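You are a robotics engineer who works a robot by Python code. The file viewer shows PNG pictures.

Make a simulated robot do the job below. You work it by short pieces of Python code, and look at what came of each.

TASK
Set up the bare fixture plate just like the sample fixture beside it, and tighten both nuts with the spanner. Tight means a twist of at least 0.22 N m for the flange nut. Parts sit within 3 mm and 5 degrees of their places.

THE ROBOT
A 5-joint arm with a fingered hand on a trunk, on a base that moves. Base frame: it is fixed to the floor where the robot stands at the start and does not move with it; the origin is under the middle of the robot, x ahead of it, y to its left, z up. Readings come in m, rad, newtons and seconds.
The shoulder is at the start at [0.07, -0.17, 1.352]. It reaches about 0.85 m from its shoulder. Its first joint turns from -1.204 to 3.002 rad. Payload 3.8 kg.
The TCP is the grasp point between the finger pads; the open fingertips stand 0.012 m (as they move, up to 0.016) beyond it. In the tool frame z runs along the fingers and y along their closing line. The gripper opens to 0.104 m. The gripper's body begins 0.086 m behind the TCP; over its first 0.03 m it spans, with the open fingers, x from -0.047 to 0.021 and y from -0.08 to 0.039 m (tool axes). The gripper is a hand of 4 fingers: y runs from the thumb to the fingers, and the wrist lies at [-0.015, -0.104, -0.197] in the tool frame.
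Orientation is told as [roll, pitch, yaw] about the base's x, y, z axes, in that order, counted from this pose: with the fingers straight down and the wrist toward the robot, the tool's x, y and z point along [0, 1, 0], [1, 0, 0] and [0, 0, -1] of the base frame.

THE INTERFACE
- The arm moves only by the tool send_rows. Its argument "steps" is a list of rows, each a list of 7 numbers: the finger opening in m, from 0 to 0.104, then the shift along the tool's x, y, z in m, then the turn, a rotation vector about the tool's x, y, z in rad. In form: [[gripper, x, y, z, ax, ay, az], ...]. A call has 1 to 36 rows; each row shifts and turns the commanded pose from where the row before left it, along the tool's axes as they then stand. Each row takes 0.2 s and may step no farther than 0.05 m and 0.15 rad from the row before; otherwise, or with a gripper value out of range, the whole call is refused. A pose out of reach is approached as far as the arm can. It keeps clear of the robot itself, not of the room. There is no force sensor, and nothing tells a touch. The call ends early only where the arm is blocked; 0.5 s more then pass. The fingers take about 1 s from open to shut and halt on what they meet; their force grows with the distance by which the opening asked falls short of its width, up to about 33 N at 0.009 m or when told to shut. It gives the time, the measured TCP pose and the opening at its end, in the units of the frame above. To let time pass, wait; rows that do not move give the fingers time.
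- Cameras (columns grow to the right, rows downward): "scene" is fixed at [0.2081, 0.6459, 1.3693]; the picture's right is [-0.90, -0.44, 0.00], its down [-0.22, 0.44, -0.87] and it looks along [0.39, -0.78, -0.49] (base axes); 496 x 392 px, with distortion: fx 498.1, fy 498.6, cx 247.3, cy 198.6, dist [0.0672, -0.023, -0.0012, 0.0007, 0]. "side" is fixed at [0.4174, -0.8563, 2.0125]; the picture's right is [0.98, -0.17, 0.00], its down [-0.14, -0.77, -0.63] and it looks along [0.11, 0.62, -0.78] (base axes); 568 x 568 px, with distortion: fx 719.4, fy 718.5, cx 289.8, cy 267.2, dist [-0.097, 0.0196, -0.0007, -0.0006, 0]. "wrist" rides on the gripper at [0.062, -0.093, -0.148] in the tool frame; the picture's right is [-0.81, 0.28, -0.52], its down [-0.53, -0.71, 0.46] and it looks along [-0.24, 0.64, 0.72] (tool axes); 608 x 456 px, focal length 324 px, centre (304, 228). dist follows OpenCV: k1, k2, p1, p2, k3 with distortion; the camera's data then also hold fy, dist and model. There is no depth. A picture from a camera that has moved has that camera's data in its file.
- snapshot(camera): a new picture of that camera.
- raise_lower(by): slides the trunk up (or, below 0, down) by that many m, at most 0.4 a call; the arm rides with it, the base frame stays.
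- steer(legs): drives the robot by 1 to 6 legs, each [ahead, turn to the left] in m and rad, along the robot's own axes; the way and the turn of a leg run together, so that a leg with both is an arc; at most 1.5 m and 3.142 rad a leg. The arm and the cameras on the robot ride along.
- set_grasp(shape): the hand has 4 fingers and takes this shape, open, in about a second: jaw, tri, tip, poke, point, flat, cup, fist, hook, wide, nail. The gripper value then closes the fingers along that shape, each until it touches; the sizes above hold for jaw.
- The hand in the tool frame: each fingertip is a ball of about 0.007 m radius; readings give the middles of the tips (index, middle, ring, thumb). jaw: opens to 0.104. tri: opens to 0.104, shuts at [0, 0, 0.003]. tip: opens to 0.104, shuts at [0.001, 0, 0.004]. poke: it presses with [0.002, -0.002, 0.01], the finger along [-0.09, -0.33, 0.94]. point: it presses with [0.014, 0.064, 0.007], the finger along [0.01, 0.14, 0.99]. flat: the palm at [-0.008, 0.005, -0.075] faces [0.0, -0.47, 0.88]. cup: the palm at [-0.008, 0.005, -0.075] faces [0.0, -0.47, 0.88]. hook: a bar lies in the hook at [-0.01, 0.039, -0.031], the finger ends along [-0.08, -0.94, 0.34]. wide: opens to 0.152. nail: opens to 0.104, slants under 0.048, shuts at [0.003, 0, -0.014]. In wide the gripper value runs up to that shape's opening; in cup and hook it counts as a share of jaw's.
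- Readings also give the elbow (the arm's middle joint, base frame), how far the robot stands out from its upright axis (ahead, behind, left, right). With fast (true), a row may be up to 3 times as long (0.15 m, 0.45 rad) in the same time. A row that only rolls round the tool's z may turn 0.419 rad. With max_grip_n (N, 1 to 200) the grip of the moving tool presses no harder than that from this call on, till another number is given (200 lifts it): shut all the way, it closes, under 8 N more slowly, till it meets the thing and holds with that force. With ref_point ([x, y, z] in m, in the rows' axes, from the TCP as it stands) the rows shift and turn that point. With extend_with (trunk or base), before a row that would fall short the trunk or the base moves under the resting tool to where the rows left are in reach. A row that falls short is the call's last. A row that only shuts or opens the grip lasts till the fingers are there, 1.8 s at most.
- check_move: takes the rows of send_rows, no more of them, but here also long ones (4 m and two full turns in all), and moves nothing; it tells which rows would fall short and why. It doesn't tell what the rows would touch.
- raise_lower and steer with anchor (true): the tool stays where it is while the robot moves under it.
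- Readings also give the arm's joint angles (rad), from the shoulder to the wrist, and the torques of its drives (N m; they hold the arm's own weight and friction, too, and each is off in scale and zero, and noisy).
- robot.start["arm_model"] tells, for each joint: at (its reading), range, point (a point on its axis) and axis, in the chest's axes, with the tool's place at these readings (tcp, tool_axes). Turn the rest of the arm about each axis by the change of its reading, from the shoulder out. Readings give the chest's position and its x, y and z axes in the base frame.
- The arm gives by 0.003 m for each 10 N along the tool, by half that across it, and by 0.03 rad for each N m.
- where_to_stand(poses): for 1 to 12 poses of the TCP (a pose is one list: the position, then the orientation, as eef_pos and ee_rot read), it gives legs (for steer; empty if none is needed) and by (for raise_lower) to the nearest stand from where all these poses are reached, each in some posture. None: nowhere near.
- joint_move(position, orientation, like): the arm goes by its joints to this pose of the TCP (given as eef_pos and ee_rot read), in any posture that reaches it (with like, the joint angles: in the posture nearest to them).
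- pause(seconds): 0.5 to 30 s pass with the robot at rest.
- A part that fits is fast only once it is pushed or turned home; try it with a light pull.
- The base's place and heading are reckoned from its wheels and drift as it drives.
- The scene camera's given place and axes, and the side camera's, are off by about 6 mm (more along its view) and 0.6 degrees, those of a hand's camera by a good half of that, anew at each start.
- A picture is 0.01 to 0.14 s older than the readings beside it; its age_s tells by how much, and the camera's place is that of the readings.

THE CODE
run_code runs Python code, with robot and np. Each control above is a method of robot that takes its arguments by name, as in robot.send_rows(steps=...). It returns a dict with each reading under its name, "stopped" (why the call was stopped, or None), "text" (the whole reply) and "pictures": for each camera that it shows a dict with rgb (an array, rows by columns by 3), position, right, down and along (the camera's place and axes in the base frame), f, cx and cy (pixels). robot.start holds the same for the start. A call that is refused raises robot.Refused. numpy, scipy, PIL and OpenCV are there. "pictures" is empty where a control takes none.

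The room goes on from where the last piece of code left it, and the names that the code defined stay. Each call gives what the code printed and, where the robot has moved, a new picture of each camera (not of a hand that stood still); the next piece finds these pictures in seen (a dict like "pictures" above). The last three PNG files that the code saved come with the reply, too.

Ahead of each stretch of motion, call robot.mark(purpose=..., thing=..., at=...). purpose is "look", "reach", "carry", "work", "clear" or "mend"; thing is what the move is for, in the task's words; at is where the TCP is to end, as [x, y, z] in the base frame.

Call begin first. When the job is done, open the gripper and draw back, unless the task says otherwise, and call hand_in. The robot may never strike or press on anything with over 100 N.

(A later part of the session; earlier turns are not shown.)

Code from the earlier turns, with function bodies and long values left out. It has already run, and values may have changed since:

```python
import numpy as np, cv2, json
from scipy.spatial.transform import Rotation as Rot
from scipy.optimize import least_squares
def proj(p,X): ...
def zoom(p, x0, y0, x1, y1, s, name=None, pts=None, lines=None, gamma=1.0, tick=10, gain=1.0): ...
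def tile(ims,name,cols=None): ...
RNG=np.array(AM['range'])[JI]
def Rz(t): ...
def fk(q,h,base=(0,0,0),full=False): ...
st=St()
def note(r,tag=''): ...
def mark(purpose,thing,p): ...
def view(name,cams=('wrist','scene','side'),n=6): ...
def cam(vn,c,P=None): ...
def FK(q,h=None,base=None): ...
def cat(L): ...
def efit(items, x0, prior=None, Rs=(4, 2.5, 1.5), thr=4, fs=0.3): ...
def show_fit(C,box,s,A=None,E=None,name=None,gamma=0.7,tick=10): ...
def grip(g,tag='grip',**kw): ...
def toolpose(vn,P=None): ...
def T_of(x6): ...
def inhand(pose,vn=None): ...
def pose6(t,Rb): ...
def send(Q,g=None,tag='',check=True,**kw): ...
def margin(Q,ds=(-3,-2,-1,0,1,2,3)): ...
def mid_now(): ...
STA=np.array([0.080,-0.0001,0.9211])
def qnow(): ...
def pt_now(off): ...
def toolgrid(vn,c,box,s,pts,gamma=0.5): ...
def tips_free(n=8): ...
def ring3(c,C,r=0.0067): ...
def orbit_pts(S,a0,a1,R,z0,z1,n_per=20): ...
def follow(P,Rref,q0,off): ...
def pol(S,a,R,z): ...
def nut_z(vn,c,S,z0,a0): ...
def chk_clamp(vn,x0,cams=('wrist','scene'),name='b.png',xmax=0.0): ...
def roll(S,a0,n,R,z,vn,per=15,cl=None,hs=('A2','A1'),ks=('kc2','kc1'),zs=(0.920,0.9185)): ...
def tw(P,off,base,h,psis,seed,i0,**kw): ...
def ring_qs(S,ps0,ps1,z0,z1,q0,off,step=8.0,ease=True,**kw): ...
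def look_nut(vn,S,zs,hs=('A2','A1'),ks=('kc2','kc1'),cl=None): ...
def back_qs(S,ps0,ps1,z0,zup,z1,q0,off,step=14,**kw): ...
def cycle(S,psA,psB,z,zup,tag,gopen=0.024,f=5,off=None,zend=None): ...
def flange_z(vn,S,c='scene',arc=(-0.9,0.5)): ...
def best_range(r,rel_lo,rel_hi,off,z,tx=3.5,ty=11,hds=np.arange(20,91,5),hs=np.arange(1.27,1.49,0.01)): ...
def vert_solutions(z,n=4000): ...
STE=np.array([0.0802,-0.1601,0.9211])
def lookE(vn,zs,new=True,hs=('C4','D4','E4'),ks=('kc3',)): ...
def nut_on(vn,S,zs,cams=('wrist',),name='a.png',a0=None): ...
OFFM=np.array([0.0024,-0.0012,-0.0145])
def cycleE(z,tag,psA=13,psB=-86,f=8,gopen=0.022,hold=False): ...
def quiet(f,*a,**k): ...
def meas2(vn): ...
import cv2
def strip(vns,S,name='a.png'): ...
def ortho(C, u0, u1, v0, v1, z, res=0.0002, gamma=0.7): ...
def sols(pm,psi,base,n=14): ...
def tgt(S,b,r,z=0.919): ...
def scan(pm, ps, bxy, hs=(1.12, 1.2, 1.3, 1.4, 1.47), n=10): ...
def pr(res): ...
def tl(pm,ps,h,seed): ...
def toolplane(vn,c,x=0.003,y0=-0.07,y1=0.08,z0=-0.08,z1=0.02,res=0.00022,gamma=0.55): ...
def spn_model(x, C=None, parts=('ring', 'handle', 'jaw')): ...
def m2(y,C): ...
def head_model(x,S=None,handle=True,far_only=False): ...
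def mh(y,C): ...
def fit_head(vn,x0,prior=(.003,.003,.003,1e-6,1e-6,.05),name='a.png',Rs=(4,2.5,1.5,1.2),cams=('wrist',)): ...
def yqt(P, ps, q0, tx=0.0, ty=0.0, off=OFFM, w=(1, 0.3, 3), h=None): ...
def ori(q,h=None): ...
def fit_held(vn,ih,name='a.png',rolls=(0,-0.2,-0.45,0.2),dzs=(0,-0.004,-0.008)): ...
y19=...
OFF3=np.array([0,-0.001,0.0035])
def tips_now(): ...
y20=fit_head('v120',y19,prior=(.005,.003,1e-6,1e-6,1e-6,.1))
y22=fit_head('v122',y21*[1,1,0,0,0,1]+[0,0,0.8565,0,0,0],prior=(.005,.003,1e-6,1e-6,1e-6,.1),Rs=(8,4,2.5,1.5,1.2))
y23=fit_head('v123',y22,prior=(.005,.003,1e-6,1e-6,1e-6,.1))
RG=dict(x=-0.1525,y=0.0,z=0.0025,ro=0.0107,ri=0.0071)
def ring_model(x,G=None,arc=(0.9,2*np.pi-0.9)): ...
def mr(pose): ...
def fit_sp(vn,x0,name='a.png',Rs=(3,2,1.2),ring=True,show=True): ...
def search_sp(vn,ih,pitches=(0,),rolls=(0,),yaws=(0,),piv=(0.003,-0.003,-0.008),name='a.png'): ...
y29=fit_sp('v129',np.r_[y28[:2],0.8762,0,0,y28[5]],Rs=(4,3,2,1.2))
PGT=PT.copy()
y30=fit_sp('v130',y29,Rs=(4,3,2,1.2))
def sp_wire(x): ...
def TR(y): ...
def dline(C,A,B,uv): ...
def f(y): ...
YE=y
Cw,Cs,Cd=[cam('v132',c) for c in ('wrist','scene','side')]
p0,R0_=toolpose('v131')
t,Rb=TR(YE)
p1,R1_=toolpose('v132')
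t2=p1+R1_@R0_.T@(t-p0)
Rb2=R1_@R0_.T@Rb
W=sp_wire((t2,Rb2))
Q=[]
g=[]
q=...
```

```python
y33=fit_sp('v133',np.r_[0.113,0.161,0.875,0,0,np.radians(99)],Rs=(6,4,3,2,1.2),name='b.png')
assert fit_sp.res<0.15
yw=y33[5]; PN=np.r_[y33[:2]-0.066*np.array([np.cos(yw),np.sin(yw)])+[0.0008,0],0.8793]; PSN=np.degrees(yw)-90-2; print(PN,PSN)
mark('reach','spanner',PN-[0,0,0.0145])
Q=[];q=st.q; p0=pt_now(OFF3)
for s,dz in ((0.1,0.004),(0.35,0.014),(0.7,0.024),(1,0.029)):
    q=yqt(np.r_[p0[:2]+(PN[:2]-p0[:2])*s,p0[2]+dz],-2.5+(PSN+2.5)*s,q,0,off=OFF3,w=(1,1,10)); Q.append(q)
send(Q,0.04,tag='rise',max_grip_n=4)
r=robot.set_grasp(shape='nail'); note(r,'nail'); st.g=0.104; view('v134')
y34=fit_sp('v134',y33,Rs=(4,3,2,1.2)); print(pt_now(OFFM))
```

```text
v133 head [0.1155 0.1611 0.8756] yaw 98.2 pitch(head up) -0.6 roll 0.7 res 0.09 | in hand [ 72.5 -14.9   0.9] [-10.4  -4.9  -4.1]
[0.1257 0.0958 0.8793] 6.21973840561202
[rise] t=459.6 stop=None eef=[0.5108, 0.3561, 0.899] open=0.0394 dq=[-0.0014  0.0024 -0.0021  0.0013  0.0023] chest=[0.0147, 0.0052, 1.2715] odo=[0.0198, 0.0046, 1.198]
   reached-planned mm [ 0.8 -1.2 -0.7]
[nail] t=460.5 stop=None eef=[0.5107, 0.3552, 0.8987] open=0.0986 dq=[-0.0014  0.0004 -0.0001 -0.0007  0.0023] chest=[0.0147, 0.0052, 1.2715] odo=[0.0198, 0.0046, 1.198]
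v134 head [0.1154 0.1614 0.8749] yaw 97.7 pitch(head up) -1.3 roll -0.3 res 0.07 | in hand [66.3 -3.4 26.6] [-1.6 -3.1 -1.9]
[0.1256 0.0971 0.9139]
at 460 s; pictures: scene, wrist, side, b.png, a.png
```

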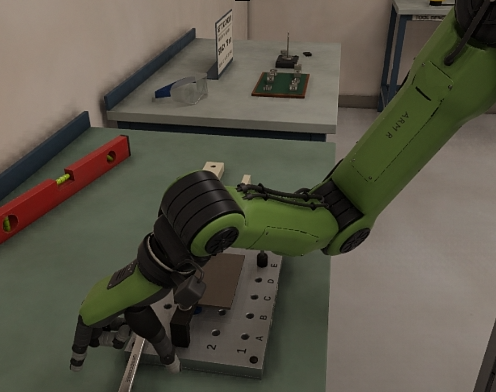

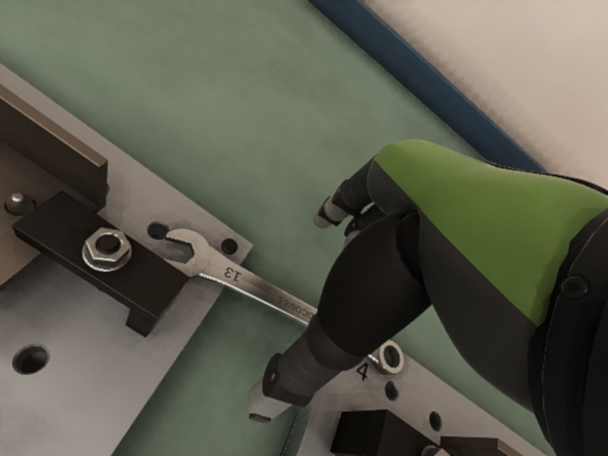

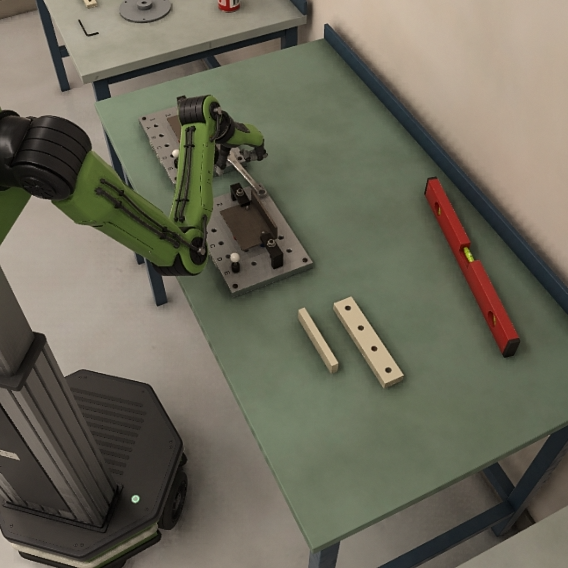

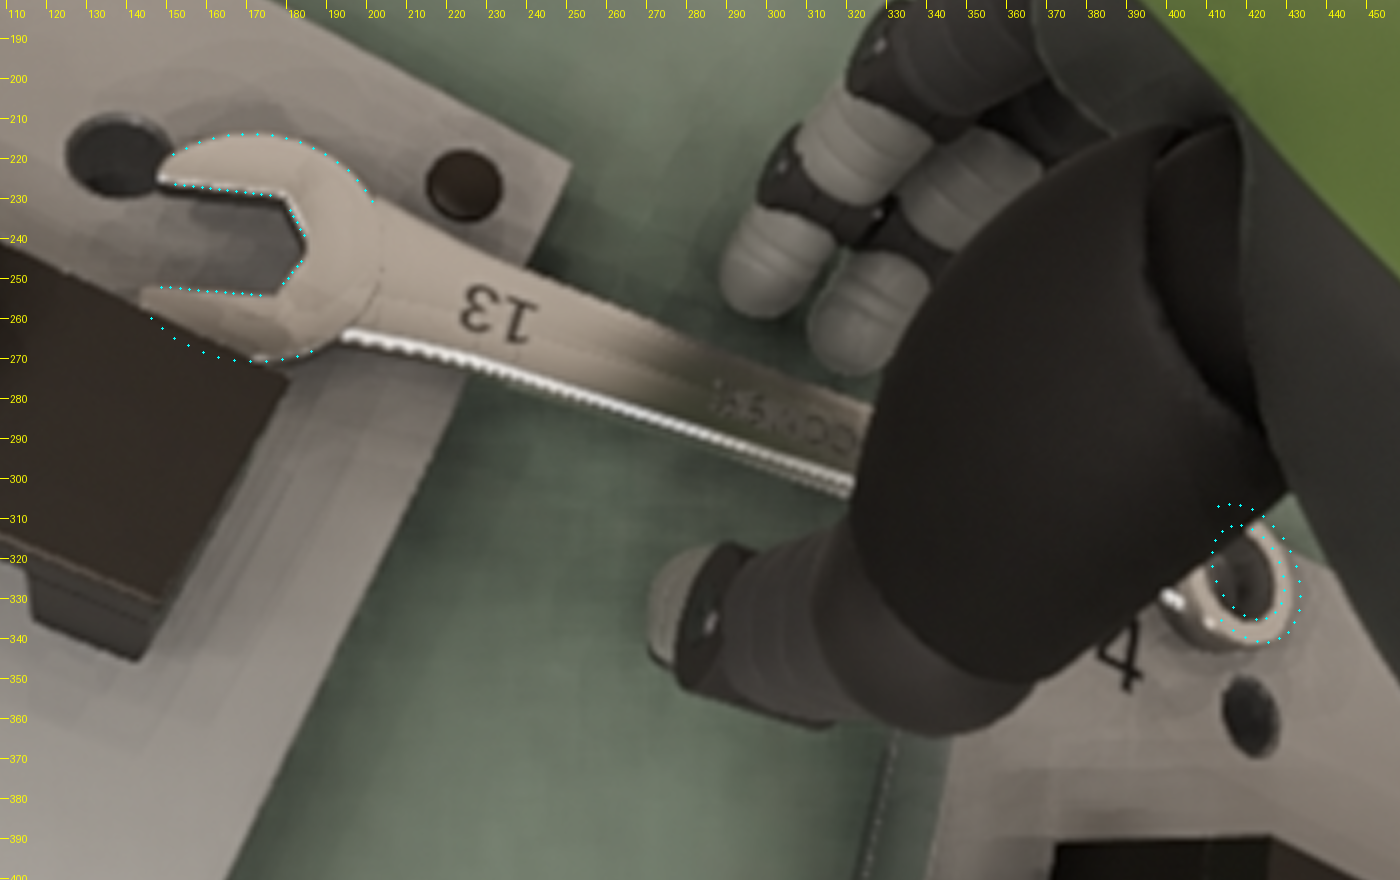

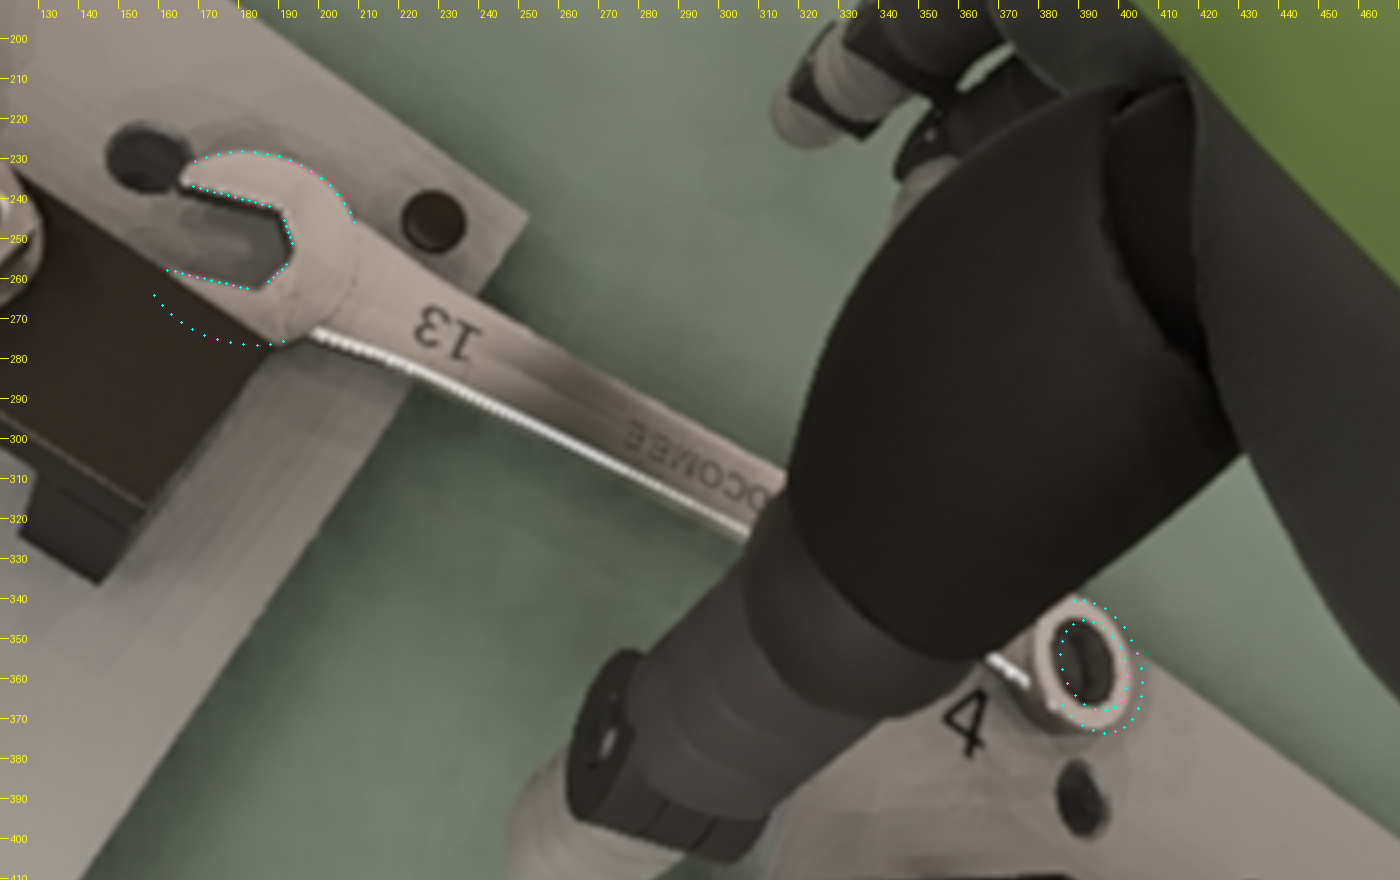

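```python
yw=np.radians(97.7); PN=np.r_[y34[:2]-0.066*np.array([np.cos(yw),np.sin(yw)])+[0.0008,0],0.8798]; PSN=6.5
Q=[];q=st.q; g=[]
for dz,gg,tx in ((0.031,0.07,0),(0.027,0.045,-0.5),(0.021,0.03,-1.5),(0.014,0.024,-2.5),(0.008,0.022,-3.3),(0.003,0.022,-4),(0.0005,0.022,-4),(0.0,0.022,-4)):
    q=yqt(PN+[0,0,dz],PSN,q,tx,w=(3,1,10)); Q.append(q); g.append(gg)
print(ori(Q[-1]),fk(Q[-1],st.h,st.base,True)[2][2]); margin(Q)
assert fk(Q[-1],st.h,st.base,True)[2][2][2]>0.94
send(Q,g,tag='down beside the handle',max_grip_n=4); view('v135'); print(st.r['fingertips'],ori(qnow()),mid_now())
y35=fit_sp('v135',y34,Rs=(4,3,2,1.2))
```

```text
('yaw 6.6 tilt', array([-2.9,  7.9]), 'thumb-index dz -1.0') [-0.129  -0.1871  0.967 ]
margin  -3:ok -2:ok -1:ok 0:ok 1:ok 2:ok 3:ok
[down beside the handle] t=462.6 stop=None eef=[0.5109, 0.3556, 0.8662] open=0.0229 dq=[-0.0013  0.0016  0.0007 -0.0025  0.0039] chest=[0.0147, 0.0051, 1.2715] odo=[0.0198, 0.0046, 1.198]
   reached-planned mm [-0.  -1.1 -0.2]
[[0.0028, 0.0164, -0.0134], [-0.0092, -0.0037, -0.0485], [-0.0245, -0.0062, -0.0568], [0.0029, -0.0203, -0.0153]] ('yaw 6.4 tilt', array([-2.8,  7.9]), 'thumb-index dz -1.0') (array([0.1243, 0.0953, 0.8794]), array([[0.1425, 0.0975, 0.8794],
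       [0.106 , 0.0932, 0.8795]]))
v135 head [0.1166 0.1613 0.8746] yaw 97.8 pitch(head up) -0.2 roll -0.1 res 0.06 | in hand [67.9 -2.4 -0.4] [-1.4 -8.   2.9]
at 463 s; pictures: scene, wrist, side, a.png
```

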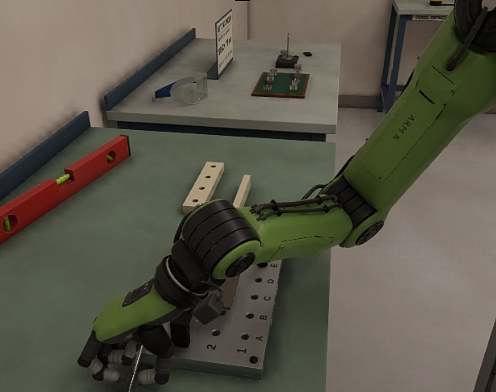

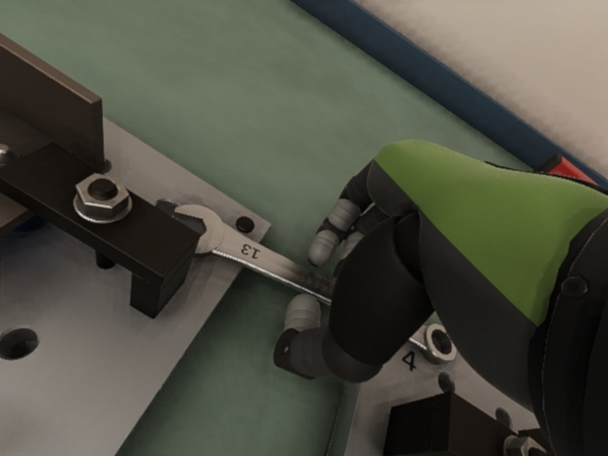

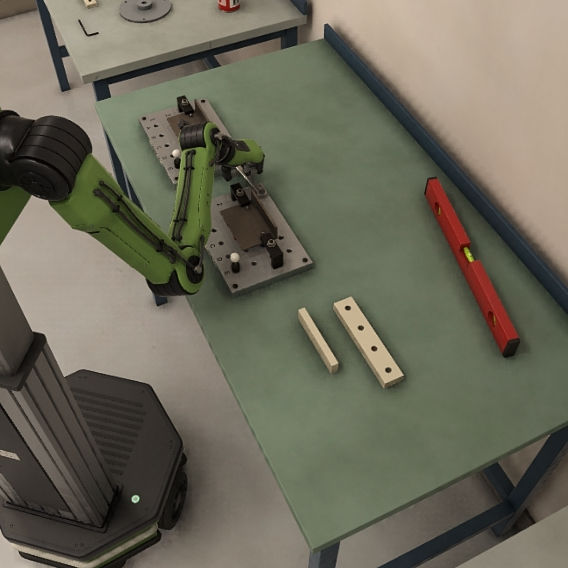

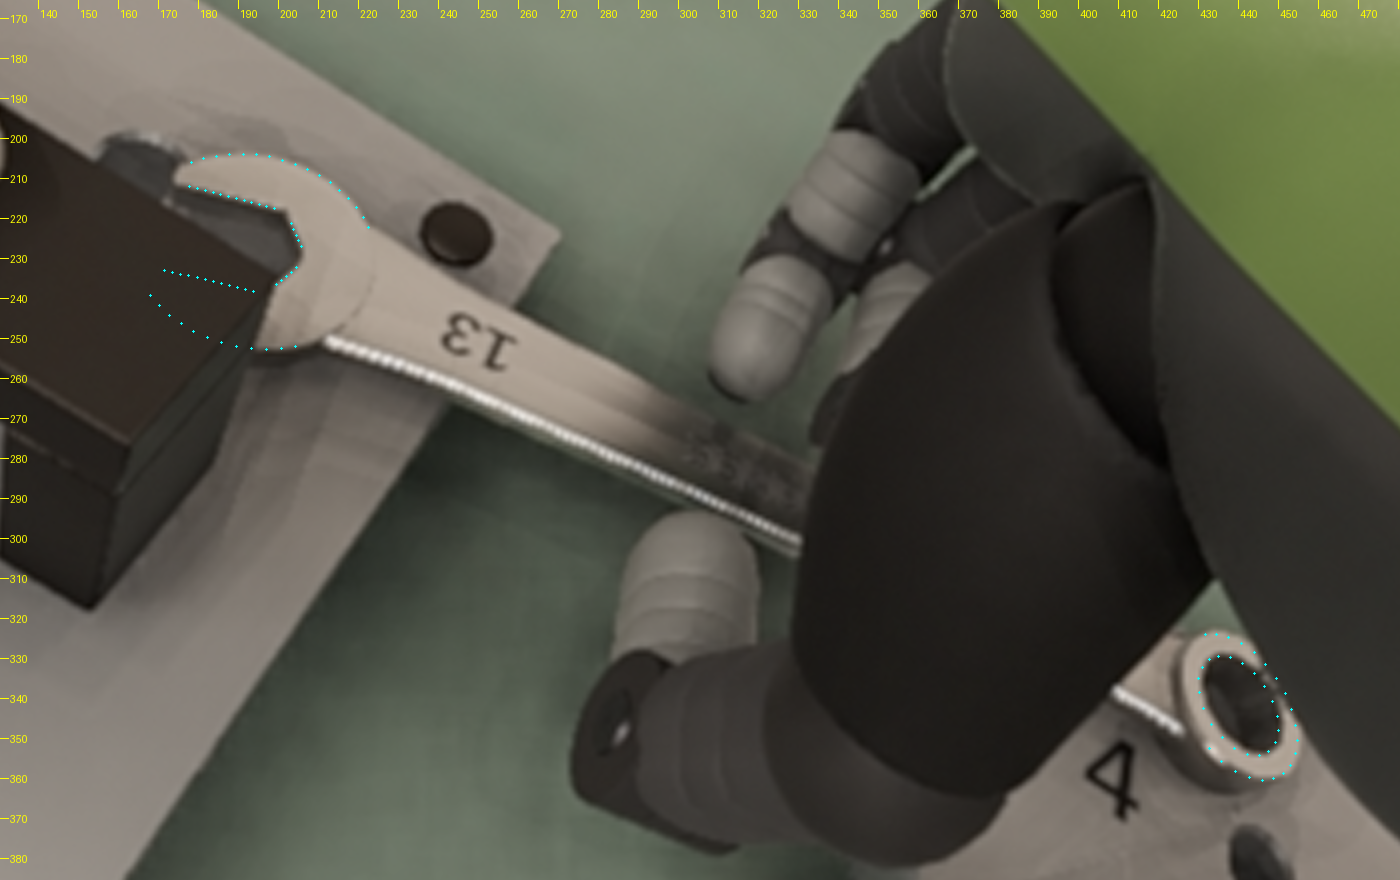

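```python
grip(0,'pinch the spanner',max_grip_n=4); 
if st.r['opening']>0.0085: grip(0,'pinch the spanner')
view('v136'); print(mid_now())
y36=search_sp('v136',inhand(y35,'v135'),pitches=(-1.5,0,1.5),rolls=(-10,0,10),yaws=np.arange(-3,4,1.5)); ih5=inhand(y36,'v136')
```

```text
[pinch the spanner] t=463.9 stop=None eef=[0.5104, 0.3556, 0.8653] open=0.0068 dq=[-0.0013  0.0016  0.0007 -0.0045  0.0019] chest=[0.0144, 0.005, 1.2715] odo=[0.0198, 0.0046, 1.198]
[[0.0025, 0.01, -0.0123], [-0.0089, -0.0029, -0.0514], [-0.0254, -0.0069, -0.0599], [0.0022, -0.0144, -0.015]]
(array([0.1239, 0.0945, 0.8784]), array([[0.1361, 0.0962, 0.8777],
       [0.1118, 0.0928, 0.8792]]))
v136 head [0.1151 0.1609 0.8728] yaw 98.1 pitch(head up) 0.3 roll 0.4 res 0.05 | in hand [67.9 -3.8  0.9] [-1.6 -7.3  3.3]
at 464 s; pictures: scene, wrist, side, a.png
```

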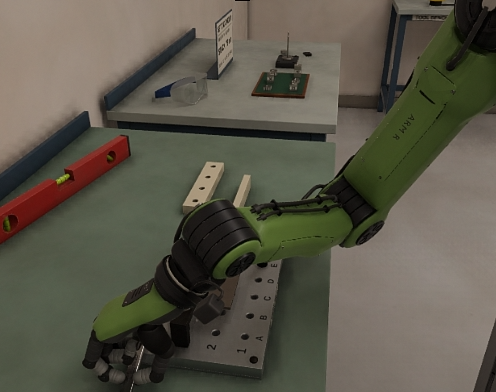

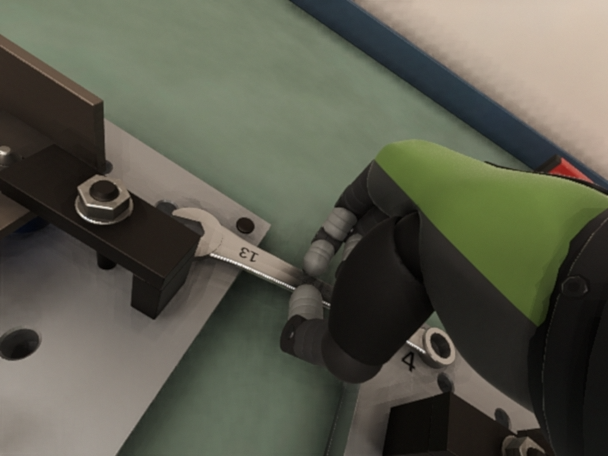

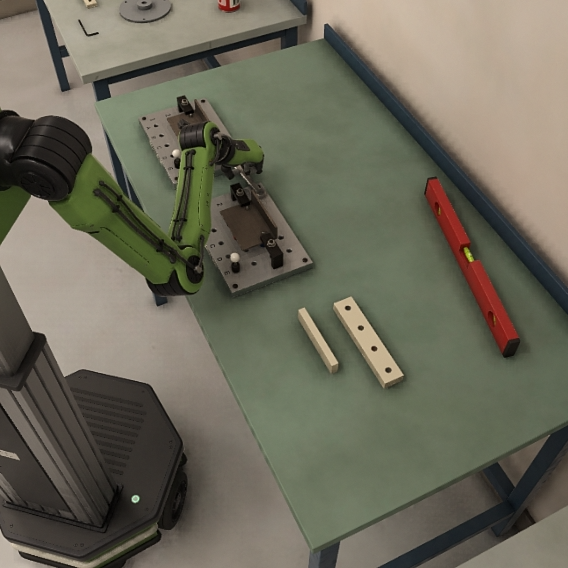

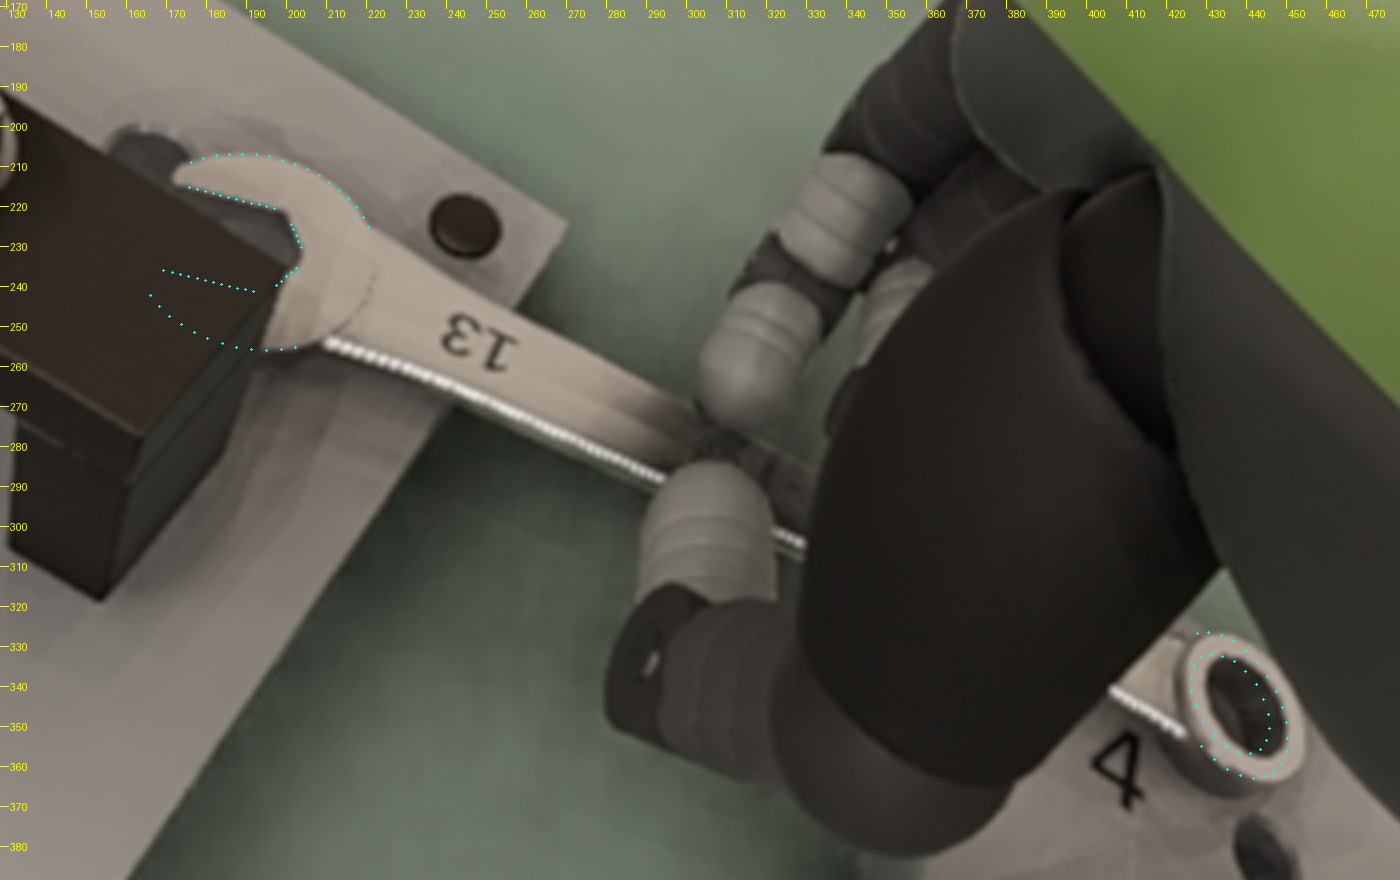

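```python
mark('carry','spanner',[0.116,-0.215,0.907])
Q=[];q=st.q
for dz in (0.002,0.0045,0.007,0.009):
    q=yqt(PN+[0.15*dz,0,dz],PSN,q,-4,w=(3,1,10)); Q.append(q)
send(Q,0,tag='lift the spanner',max_grip_n=5); view('v137'); print(st.r['fingertips'],ori(qnow()),mid_now())
y37=search_sp('v137',ih5,pitches=np.arange(-7.5,5,1.5),rolls=(-20,-10,0,10,20),yaws=np.arange(-3,4,1.5))
```

```text
[lift the spanner] t=465.1 stop=None eef=[0.5119, 0.3547, 0.8731] open=0.006 dq=[-0.0009  0.0002  0.     -0.0052  0.0031] chest=[0.0148, 0.0052, 1.2715] odo=[0.0198, 0.0046, 1.198]
   reached-planned mm [-0.6 -1.1 -0.9]
[[0.0041, 0.0096, -0.013], [-0.0097, -0.0034, -0.0579], [-0.0252, -0.0051, -0.064], [0.0012, -0.014, -0.0148]] ('yaw 6.4 tilt', array([-2.8,  7.2]), 'thumb-index dz -1.0') (array([0.1249, 0.0951, 0.8874]), array([[0.1364, 0.098 , 0.8872],
       [0.1133, 0.0923, 0.8875]]))
v137 head [0.1131 0.1607 0.8759] yaw 100.8 pitch(head up) -5.6 roll -4.1 res 0.10 | in hand [67.2 -7.1  5.6] [ -4.4 -12.5  -0.7]
at 465 s; pictures: scene, wrist, side, a.png
```

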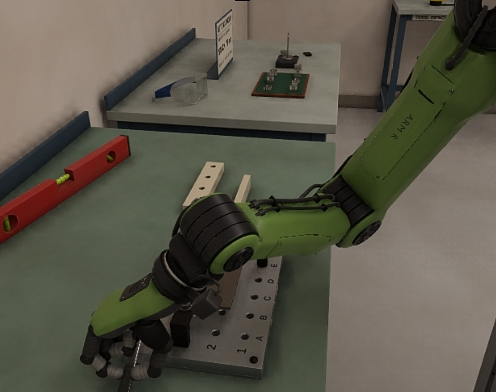

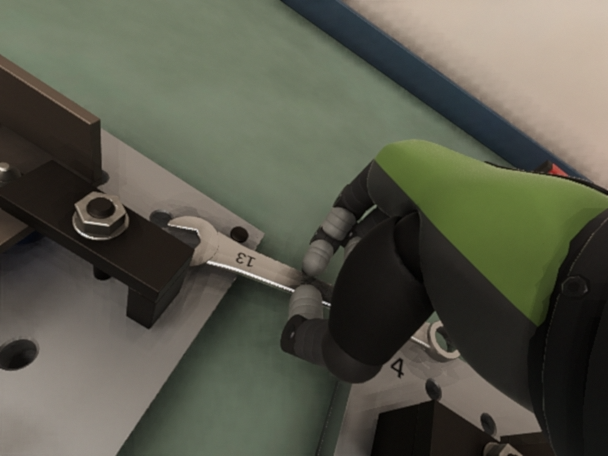

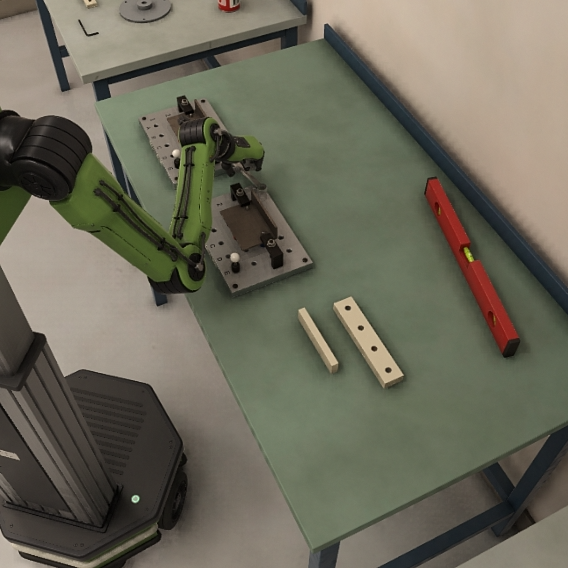

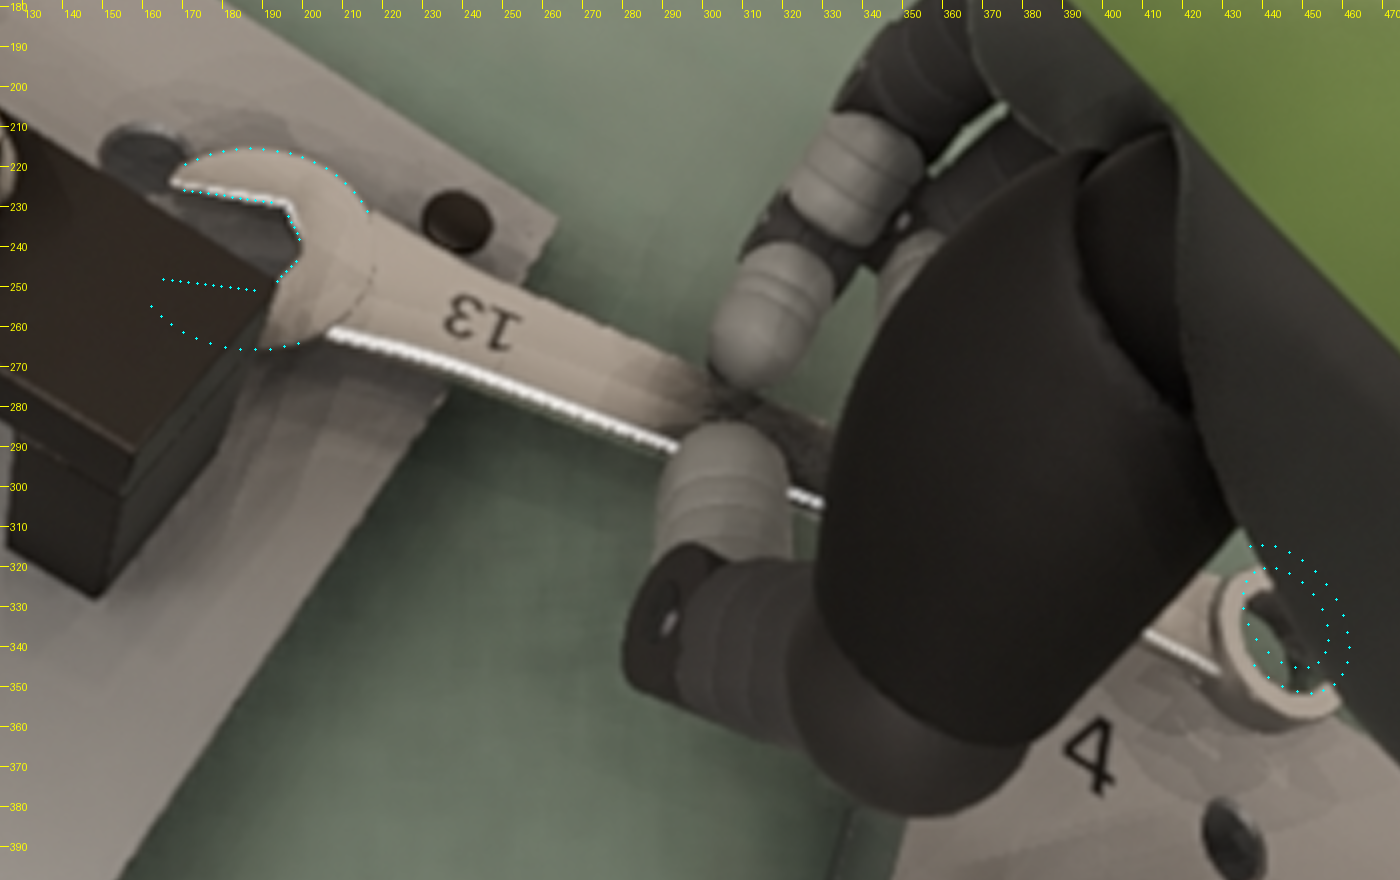

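```python
ih6=inhand(y37,'v137')
Q=[];q=st.q
for dz in (0.013,0.019,0.026,0.031):
    q=yqt(PN+[0.002+0.2*dz,0,dz],PSN,q,-3,7,w=(1,1,10)); Q.append(q)
send(Q,0,tag='lift the spanner'); view('v138'); print(st.r['fingertips'],ori(qnow()))
y38=search_sp('v138',ih6,pitches=np.arange(-6,4,1.5),rolls=(-10,0,10),yaws=np.arange(-3,4,1.5)); ih6=inhand(y38,'v138')
def oq(t,yaw_deg,q0,ih,h=None,base=None,wt=(1,1),wy=30,pitch=0.,roll=0.):
    # joints that put the spanner's jaw centre (top face) at t with handle direction yaw; returns q and (pitch, roll, yaw error) in deg
    Rt=Rz(np.radians(yaw_deg))@Rot.from_euler('y',-pitch,degrees=True).as_matrix()@Rot.from_euler('x',roll,degrees=True).as_matrix()
    def e(q): p,R=FK(q,h,base); return p+R@ih[0]-t,Rot.from_matrix(Rt.T@R@ih[1]).as_rotvec()
    def f(q): a,b=e(q); return np.r_[a*3000,b*[wt[1],wt[0],wy]]
    q=least_squares(f,np.clip(q0,RNG[:,0]+.021,RNG[:,1]-.021),bounds=(RNG[:,0]+.02,RNG[:,1]-.02),xtol=1e-10,ftol=1e-10,max_nfev=60).x; a,b=e(q)
    return q,(np.degrees([-b[1],b[0],b[2]]).round(1).tolist() if np.linalg.norm(a)<3e-4 else None)
ZH=0.9190
for name,S,bs,hs,seed in (('E',STE,(-57,-67,-77,-87),(1.36,1.39,1.42,1.45,1.48),[-0.85,1.15,1.55,-0.18,1.4]),('E',STE,(-117,-127,-137,-147),(1.36,1.39,1.42,1.45,1.48),[-0.5,0.8,1.7,-1.3,1.8]),('A',STA,(5,-5,-15,-25),(1.17,1.2,1.23,1.26,1.29),[-0.85,2.0,1.6,0.45,1.4]),('A',STA,(245,235,225,215),(1.3,1.35,1.4,1.45),[-0.25,0.67,2.29,-1.94,1.53]),('A',STA,(185,175,165),(1.35,1.4,1.45,1.48),[0,0.5,1.8,-1.9,2.3])):
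    print(name,bs)
    for h in hs:
        q=seed; o=[]
        for b in bs:
            q1,t=oq(np.r_[S[:2],ZH],b+180,q,ih6,h); o.append(t); q=q1 if t else seed
            if b==bs[0]: q00=q1
        print('  ',h,o,q00.round(2))
```

```text
[lift the spanner] t=466.3 stop=None eef=[0.5194, 0.3595, 0.8955] open=0.006 dq=[-0.0013 -0.0014 -0.0043  0.0041 -0.0008] chest=[0.0148, 0.0053, 1.2715] odo=[0.0198, 0.0046, 1.198]
   reached-planned mm [-0.1  0.  -1.9]
[[0.0041, 0.0096, -0.013], [-0.0097, -0.0034, -0.0579], [-0.0252, -0.0051, -0.064], [0.0012, -0.014, -0.0148]] ('yaw 6.3 tilt', array([-3.7,  6.3]), 'thumb-index dz -1.3')
v138 head [0.1208 0.1616 0.8953] yaw 99.4 pitch(head up) -7.8 roll -5.1 res 0.12 | in hand [67.1 -7.2  6. ] [ -3.3 -13.8  -1.1]
E (-57, -67, -77, -87)
   1.36 [[18.4, 9.7, 0.0], [22.6, 16.1, 0.0], [25.6, 23.7, 0.0], [27.2, 32.0, 0.0]] [-1.01  1.38  1.31  0.52  2.03]
   1.39 [[9.9, 6.7, 0.0], [13.9, 12.2, 0.0], [16.8, 18.3, 0.0], [18.9, 24.9, 0.0]] [-1.    1.35  1.39  0.31  1.92]
   1.42 [[1.7, 2.1, 0.0], [4.0, 7.1, 0.0], [4.8, 12.0, 0.0], [5.4, 16.2, 0.0]] [-0.94  1.26  1.46  0.11  1.73]
   1.45 [[-2.2, -3.8, -0.0], [0.1, 0.4, 0.0], [-0.0, 3.9, 0.0], [-1.6, 5.2, 0.0]] [-0.83  1.09  1.43  0.06  1.5 ]
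   1.48 [[-8.1, -5.9, -0.0], [-1.3, -3.8, -0.0], [0.0, 0.1, 0.0], [-0.4, 2.7, 0.0]] [-0.75  0.98  1.41 -0.04  1.31]
E (-117, -127, -137, -147)
   1.36 [[-26.2, -12.9, -0.0], [-7.2, -9.2, -0.0], [2.5, -3.4, 0.0], [2.6, -3.5, -0.0]] [-0.68  0.99  2.24 -1.84  1.88]
   1.39 [[-21.6, -9.5, -0.0], [-3.2, -3.4, -0.0], [1.0, -1.2, 0.0], [1.0, -1.4, -0.0]] [-0.73  0.96  2.15 -1.66  1.95]
   1.42 [[-25.2, -6.5, -0.0], [-10.2, -4.1, -0.0], [-0.5, 0.7, -0.0], [-0.4, 0.6, 0.0]] [-0.63  0.86  2.05 -1.65  1.79]
   1.45 [[-16.8, -3.0, -0.0], [-2.7, 2.3, -0.0], [-1.7, 2.6, -0.0], [-1.7, 2.6, -0.0]] [-0.69  0.84  1.95 -1.38  1.92]
   1.48 [[-11.6, 0.7, -0.0], [-2.4, 4.4, 0.0], [-2.6, 4.4, 0.0], [-2.7, 4.4, 0.0]] [-0.69  0.79  1.83 -1.17  1.95]
A (5, -5, -15, -25)
   1.17 [[4.6, -2.1, 0.0], [10.9, -3.0, 0.0], [18.6, -2.2, 0.0], [27.2, 0.9, 0.0]] [-0.8   2.07  1.43  0.87  1.72]
   1.2 [[0.7, -0.5, 0.0], [6.4, -2.0, 0.0], [13.4, -2.1, 0.0], [21.4, -0.1, 0.0]] [-0.84  2.07  1.47  0.75  1.67]
   1.23 [[-3.5, 1.9, -0.0], [1.4, -0.5, 0.0], [7.7, -1.5, 0.0], [15.1, -0.7, 0.0]] [-0.88  2.09  1.52  0.62  1.62]
   1.26 [[-7.9, 5.4, -0.0], [-4.3, 1.9, -0.0], [1.2, -0.3, 0.0], [8.0, -0.8, 0.0]] [-0.94  2.13  1.57  0.47  1.59]
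   1.29 [[-13.0, 9.5, -0.0], [-9.7, 6.8, -0.0], [-6.1, 2.8, -0.0], [-0.5, 0.1, -0.0]] [-0.99  2.18  1.63  0.29  1.58]
A (245, 235, 225, 215)
   1.3 [[-4.1, -2.9, -0.0], [-0.1, 1.2, 0.0], [2.0, 5.4, 0.0], [6.7, 10.7, 0.0]] [-0.33  0.73  2.34 -1.83  1.75]
   1.35 [[-3.2, 0.9, -0.0], [-0.6, 4.5, 0.0], [-1.5, 7.6, 0.0], [-1.6, 10.4, 0.0]] [-0.37  0.67  2.21 -1.65  1.76]
   1.4 [[-7.4, 4.4, -0.0], [-1.2, 7.6, 0.0], [-2.3, 10.2, 0.0], [-3.8, 12.2, 0.0]] [-0.32  0.58  2.05 -1.6   1.66]
   1.45 [[-10.8, 7.7, -0.0], [-1.6, 10.4, 0.0], [-3.0, 12.7, 0.0], [-4.7, 14.3, 0.0]] [-0.27  0.51  1.88 -1.53  1.58]
A (185, 175, 165)
   1.35 [[5.8, 23.7, 0.0], [6.3, 28.0, 0.0], [6.0, 31.8, 0.0]] [-0.15  0.34  2.15 -1.99  2.64]
   1.4 [[-1.5, 18.9, 0.0], [-0.0, 21.8, 0.0], [0.8, 24.4, 0.0]] [-0.1   0.31  1.96 -1.99  2.55]
   1.45 [[-9.7, 14.0, -0.0], [-7.3, 15.3, 0.0], [-5.3, 16.5, 0.0]] [-0.02  0.28  1.74 -1.99  2.45]
   1.48 [[-10.7, 14.2, -0.0], [-11.6, 12.0, -0.0], [-9.9, 11.0, -0.0]] [-0.01  0.27  1.64 -1.9   2.45]
at 466 s; pictures: scene, wrist, side, a.png
```

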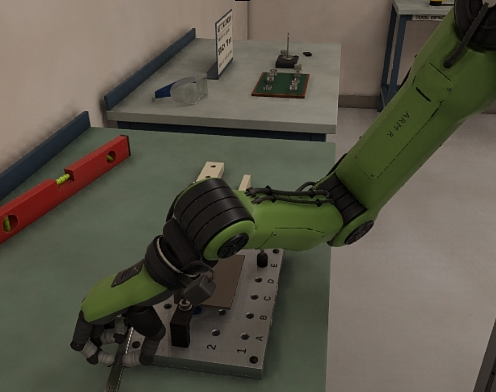

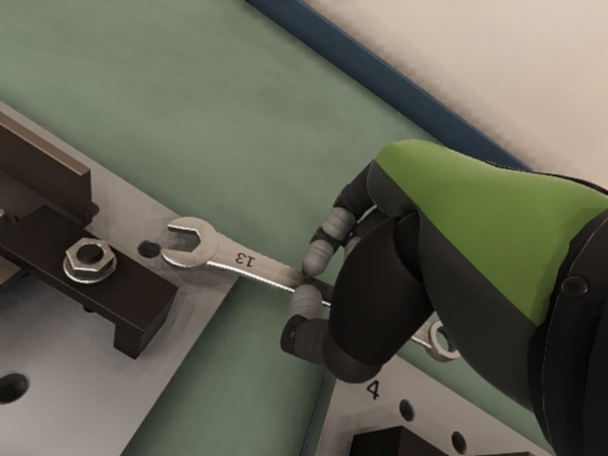

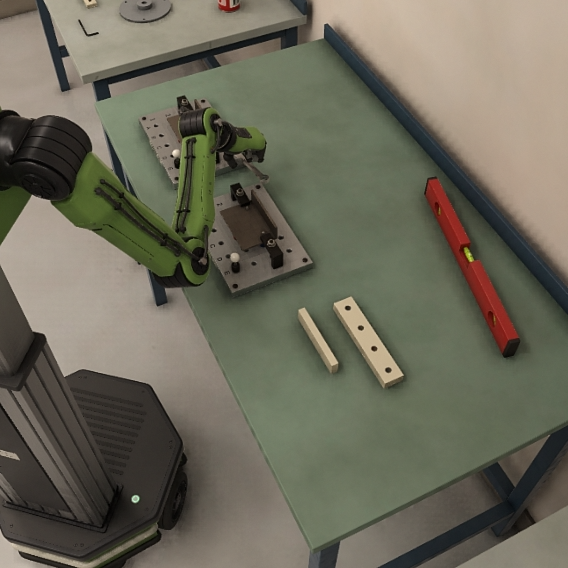

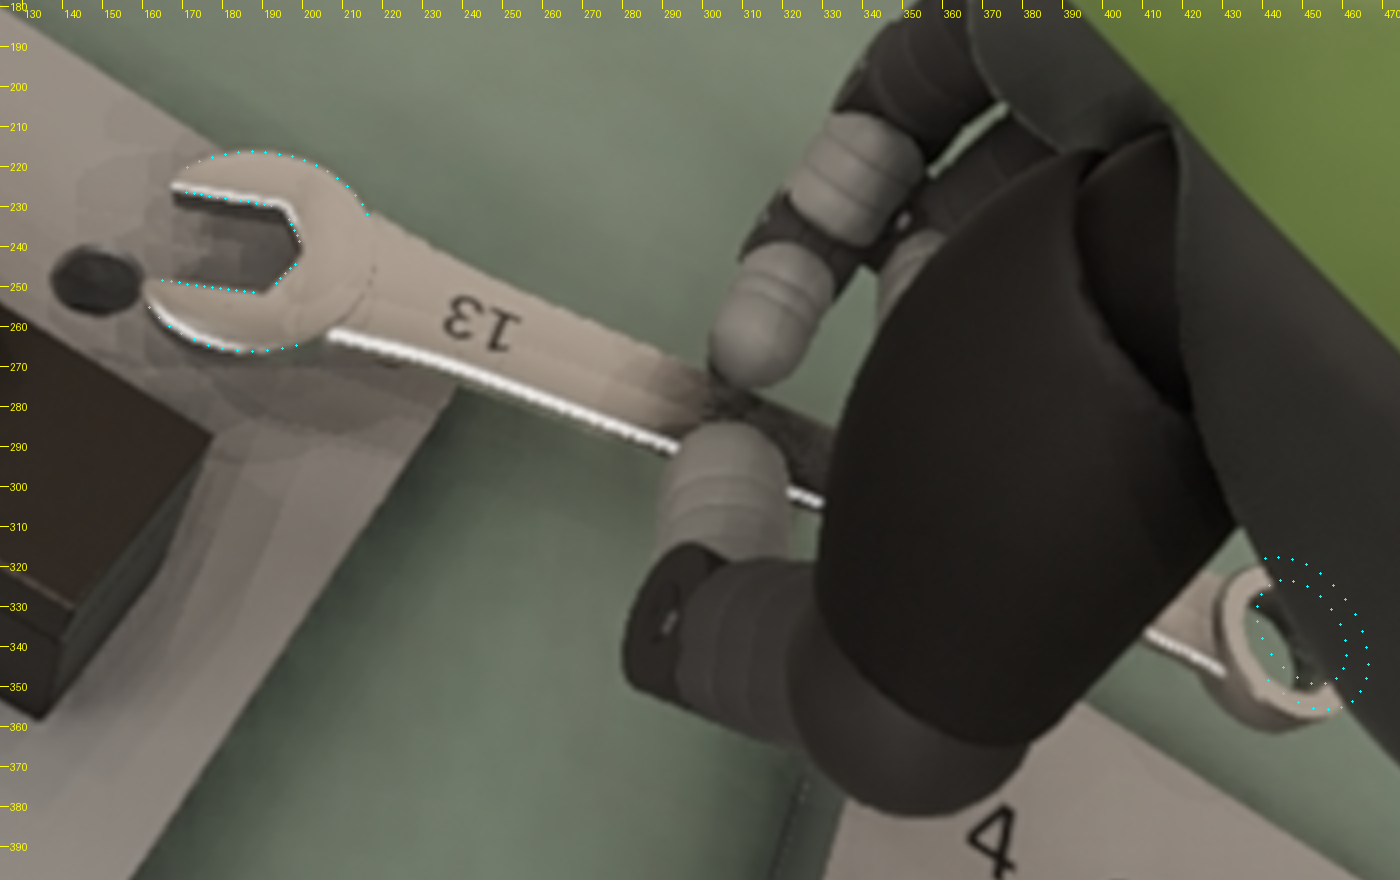

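```python
flat={'v119':y19,'v120':y20,'v122':y22,'v123':y23,'v129':y29,'v130':y30,'v133':y33,'v134':y34,'v135':y35}
out=[]
for vn,yy in flat.items():
    C=cam(vn,'wrist'); z=0.8559 if yy[2]<0.865 else 0.8752
    def pose(x): t,R=TR(np.r_[x[:4],np.radians(-0.55),0]); return pose6(t,R)
    hm=lambda x,C:head_model(pose(x),handle=False)
    x=efit([(C,hm,None)],np.r_[yy[:3],yy[5]],[.002,.002,.002,.05],Rs=(2,1.2),thr=3)
    g=efit([(C,lambda g,C:ring_model(pose(x),dict(RG,x=g[0],y=g[1],z=0.002)),None)],[-0.1515,0],[.003,.003],Rs=(4,3,2,1.2),thr=6); out.append(g); print(vn,x[:3].round(4),(g*1000).round(2),round(efit.res,2))
g=np.median(out,axis=0); RG.update(x=g[0],y=g[1],z=0.002)
def hand_mask(vn):
    C=cam(vn,'wrist'); gr=cv2.GaussianBlur(np.asarray(C['rgb'],np.float32).mean(2),(0,0),1)
    def m(c):
        uv=np.array(c); return (uv[:,0]<433+(uv[:,1]-311)*0.62-2.5)&(uv[:,1]>311+(432-uv[:,0])*1.08+3)
    return m
def fit_j(vn,x0,name='a.png',Rs=(3,2,1.2),hmask=None):
    C=cam(vn,'wrist'); y=efit([(C,lambda x,C:head_model(x,handle=False),hmask),(C,lambda x,C:ring_model(x,arc=(0.3,2*np.pi-0.3)),hand_mask(vn))],x0,[.004,.004,.004,.2,.2,.1],Rs=Rs,thr=3)
    t,Rb=T_of(y); i2=inhand(y,vn)
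    print(vn,'head',y[:3].round(4),'yaw %.1f pitch(head up) %.1f roll %.1f res %.2f'%(np.degrees(y[5]),np.degrees(np.arcsin(Rb[2,0])),np.degrees(np.arcsin(Rb[2,1])),efit.res),'| in hand',(i2[0]*1000).round(1),np.degrees([i2[1][1,0],-i2[1][2,0],-i2[1][2,1]]).round(1))
    if name: u,w=proj(C,y[:3])[0].astype(int); show_fit(C,(u-60,w-60,u+290,w+160),4,cat([head_model(y,handle=False),ring_model(y)])[0],name=name,gamma=.8)
    return y
t,Rb=T_of(y38); x0=pose6(t,Rb@Rot.from_euler('y',-2.3,degrees=True).as_matrix()@Rz(0.012))
y38=fit_j('v138',x0,Rs=(4,3,2,1.2)); ih6=inhand(y38,'v138')
```

```text
v119 [0.3612 0.1658 0.856 ] [-150.54   -1.12] 0.09
v120 [0.3623 0.1658 0.8559] [-150.94   -1.05] 0.07
v122 [0.3603 0.1665 0.8565] [-150.62   -0.99] 0.1
v123 [0.3615 0.1655 0.8562] [-151.29   -0.32] 0.11
v129 [0.1161 0.1618 0.8745] [-151.44   -0.26] 0.12
v130 [0.1165 0.1625 0.8746] [-151.9    -0.11] 0.1
v133 [0.1157 0.1612 0.8749] [-151.3    -0.29] 0.11
v134 [0.1154 0.1614 0.8748] [-151.36   -0.04] 0.09
v135 [0.1163 0.1612 0.875 ] [-151.46   -1.78] 0.2
v138 head [0.1226 0.1622 0.8925] yaw 100.1 pitch(head up) -6.7 roll -7.1 res 0.21 | in hand [67.1 -5.5  9. ] [ -3.8 -12.6  -3. ]
at 466 s; pictures: a.png
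```

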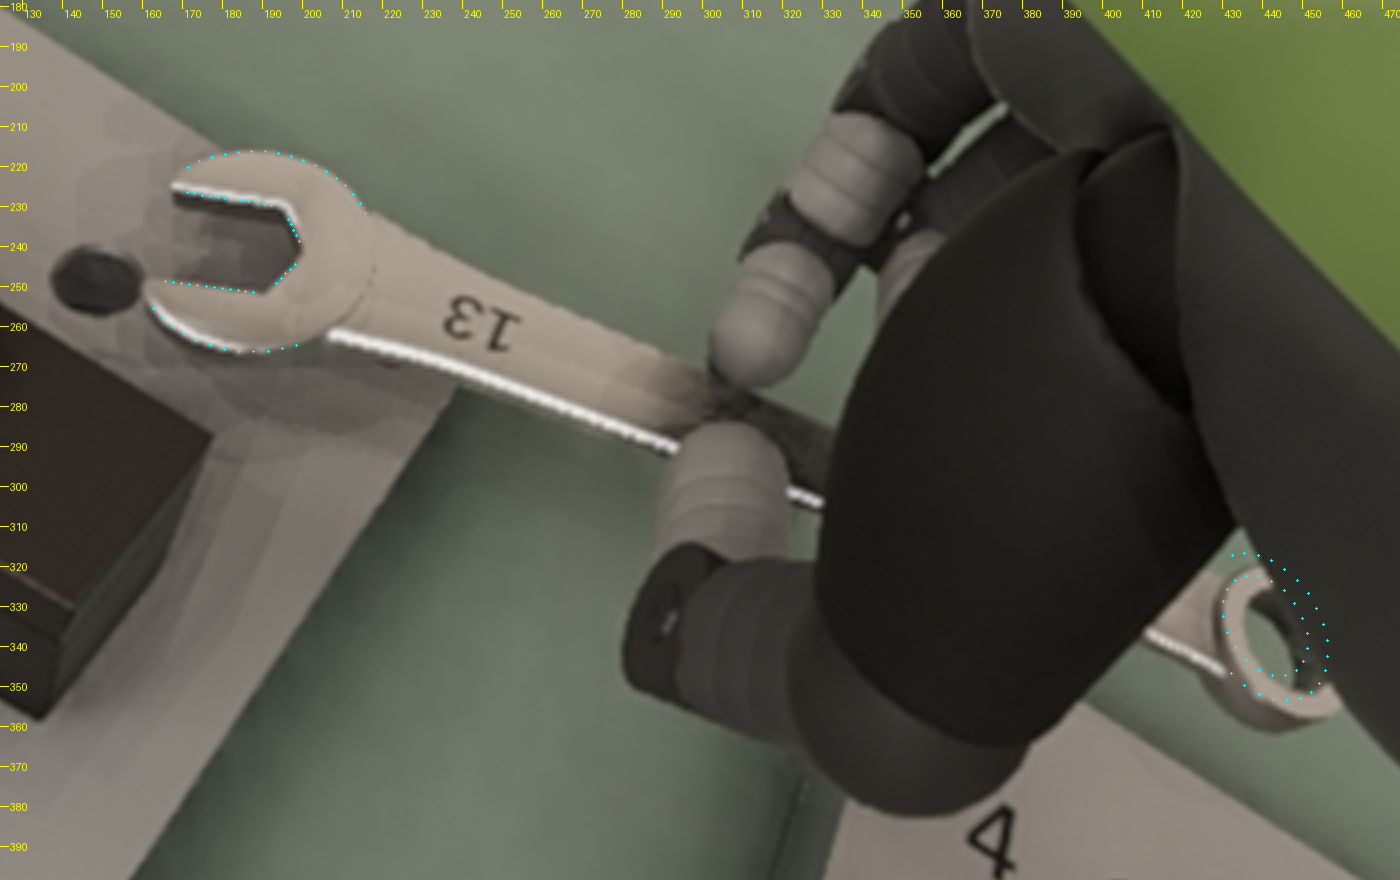

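```python
RG.update(x=-0.1513,y=-0.0003,z=0.002)
def init_ring(vn,x0,uvr):
    C=cam(vn,'wrist'); A,_=head_model(x0,handle=False); uv0=proj(C,A[::4])
    def f(x): t,R=T_of(x); return np.r_[(proj(C,head_model(x,handle=False)[0][::4])-uv0).ravel(),2*(proj(C,t+R@[RG['x'],RG['y'],RG['z']])[0]-uvr)]
    return least_squares(f,x0,x_scale=[1e-3]*3+[.02]*3).x
p,R=toolpose('v138'); ihh=inhand(y37,'v137'); xh=fit_sp('v138',pose6(p+R@ihh[0],R@ihh[1]),show=False)
y38=fit_j('v138',init_ring('v138',xh,[444.5,339.5]),Rs=(1.5,1.2)); ih6=inhand(y38,'v138')
C=cam('v138','wrist'); show_fit(C,(410,305,475,370),10,ring_model(y38,arc=(0.3,6))[0],name='b.png')
for vn,yy in (('v138',y38),('v136',y36),('v135',y35)):
    a,b=inhand(yy,vn); s=(0.003-a[0])/b[0,0]; print(vn,'plane at the grip',((a+s*b[:,0])*1000).round(1))
```

```text
v138 head [0.1213 0.1618 0.8946] yaw 99.2 pitch(head up) -7.4 roll -5.7 res 0.14 | in hand [67.1 -6.7  6.8] [ -3.  -13.4  -1.7]
v138 plane at the grip [ 3.  -3.3 -8.6]
v136 plane at the grip [ 3.  -2.  -7.5]
v135 plane at the grip [ 3.  -0.9 -9.5]
at 466 s; pictures: a.png, b.png
```

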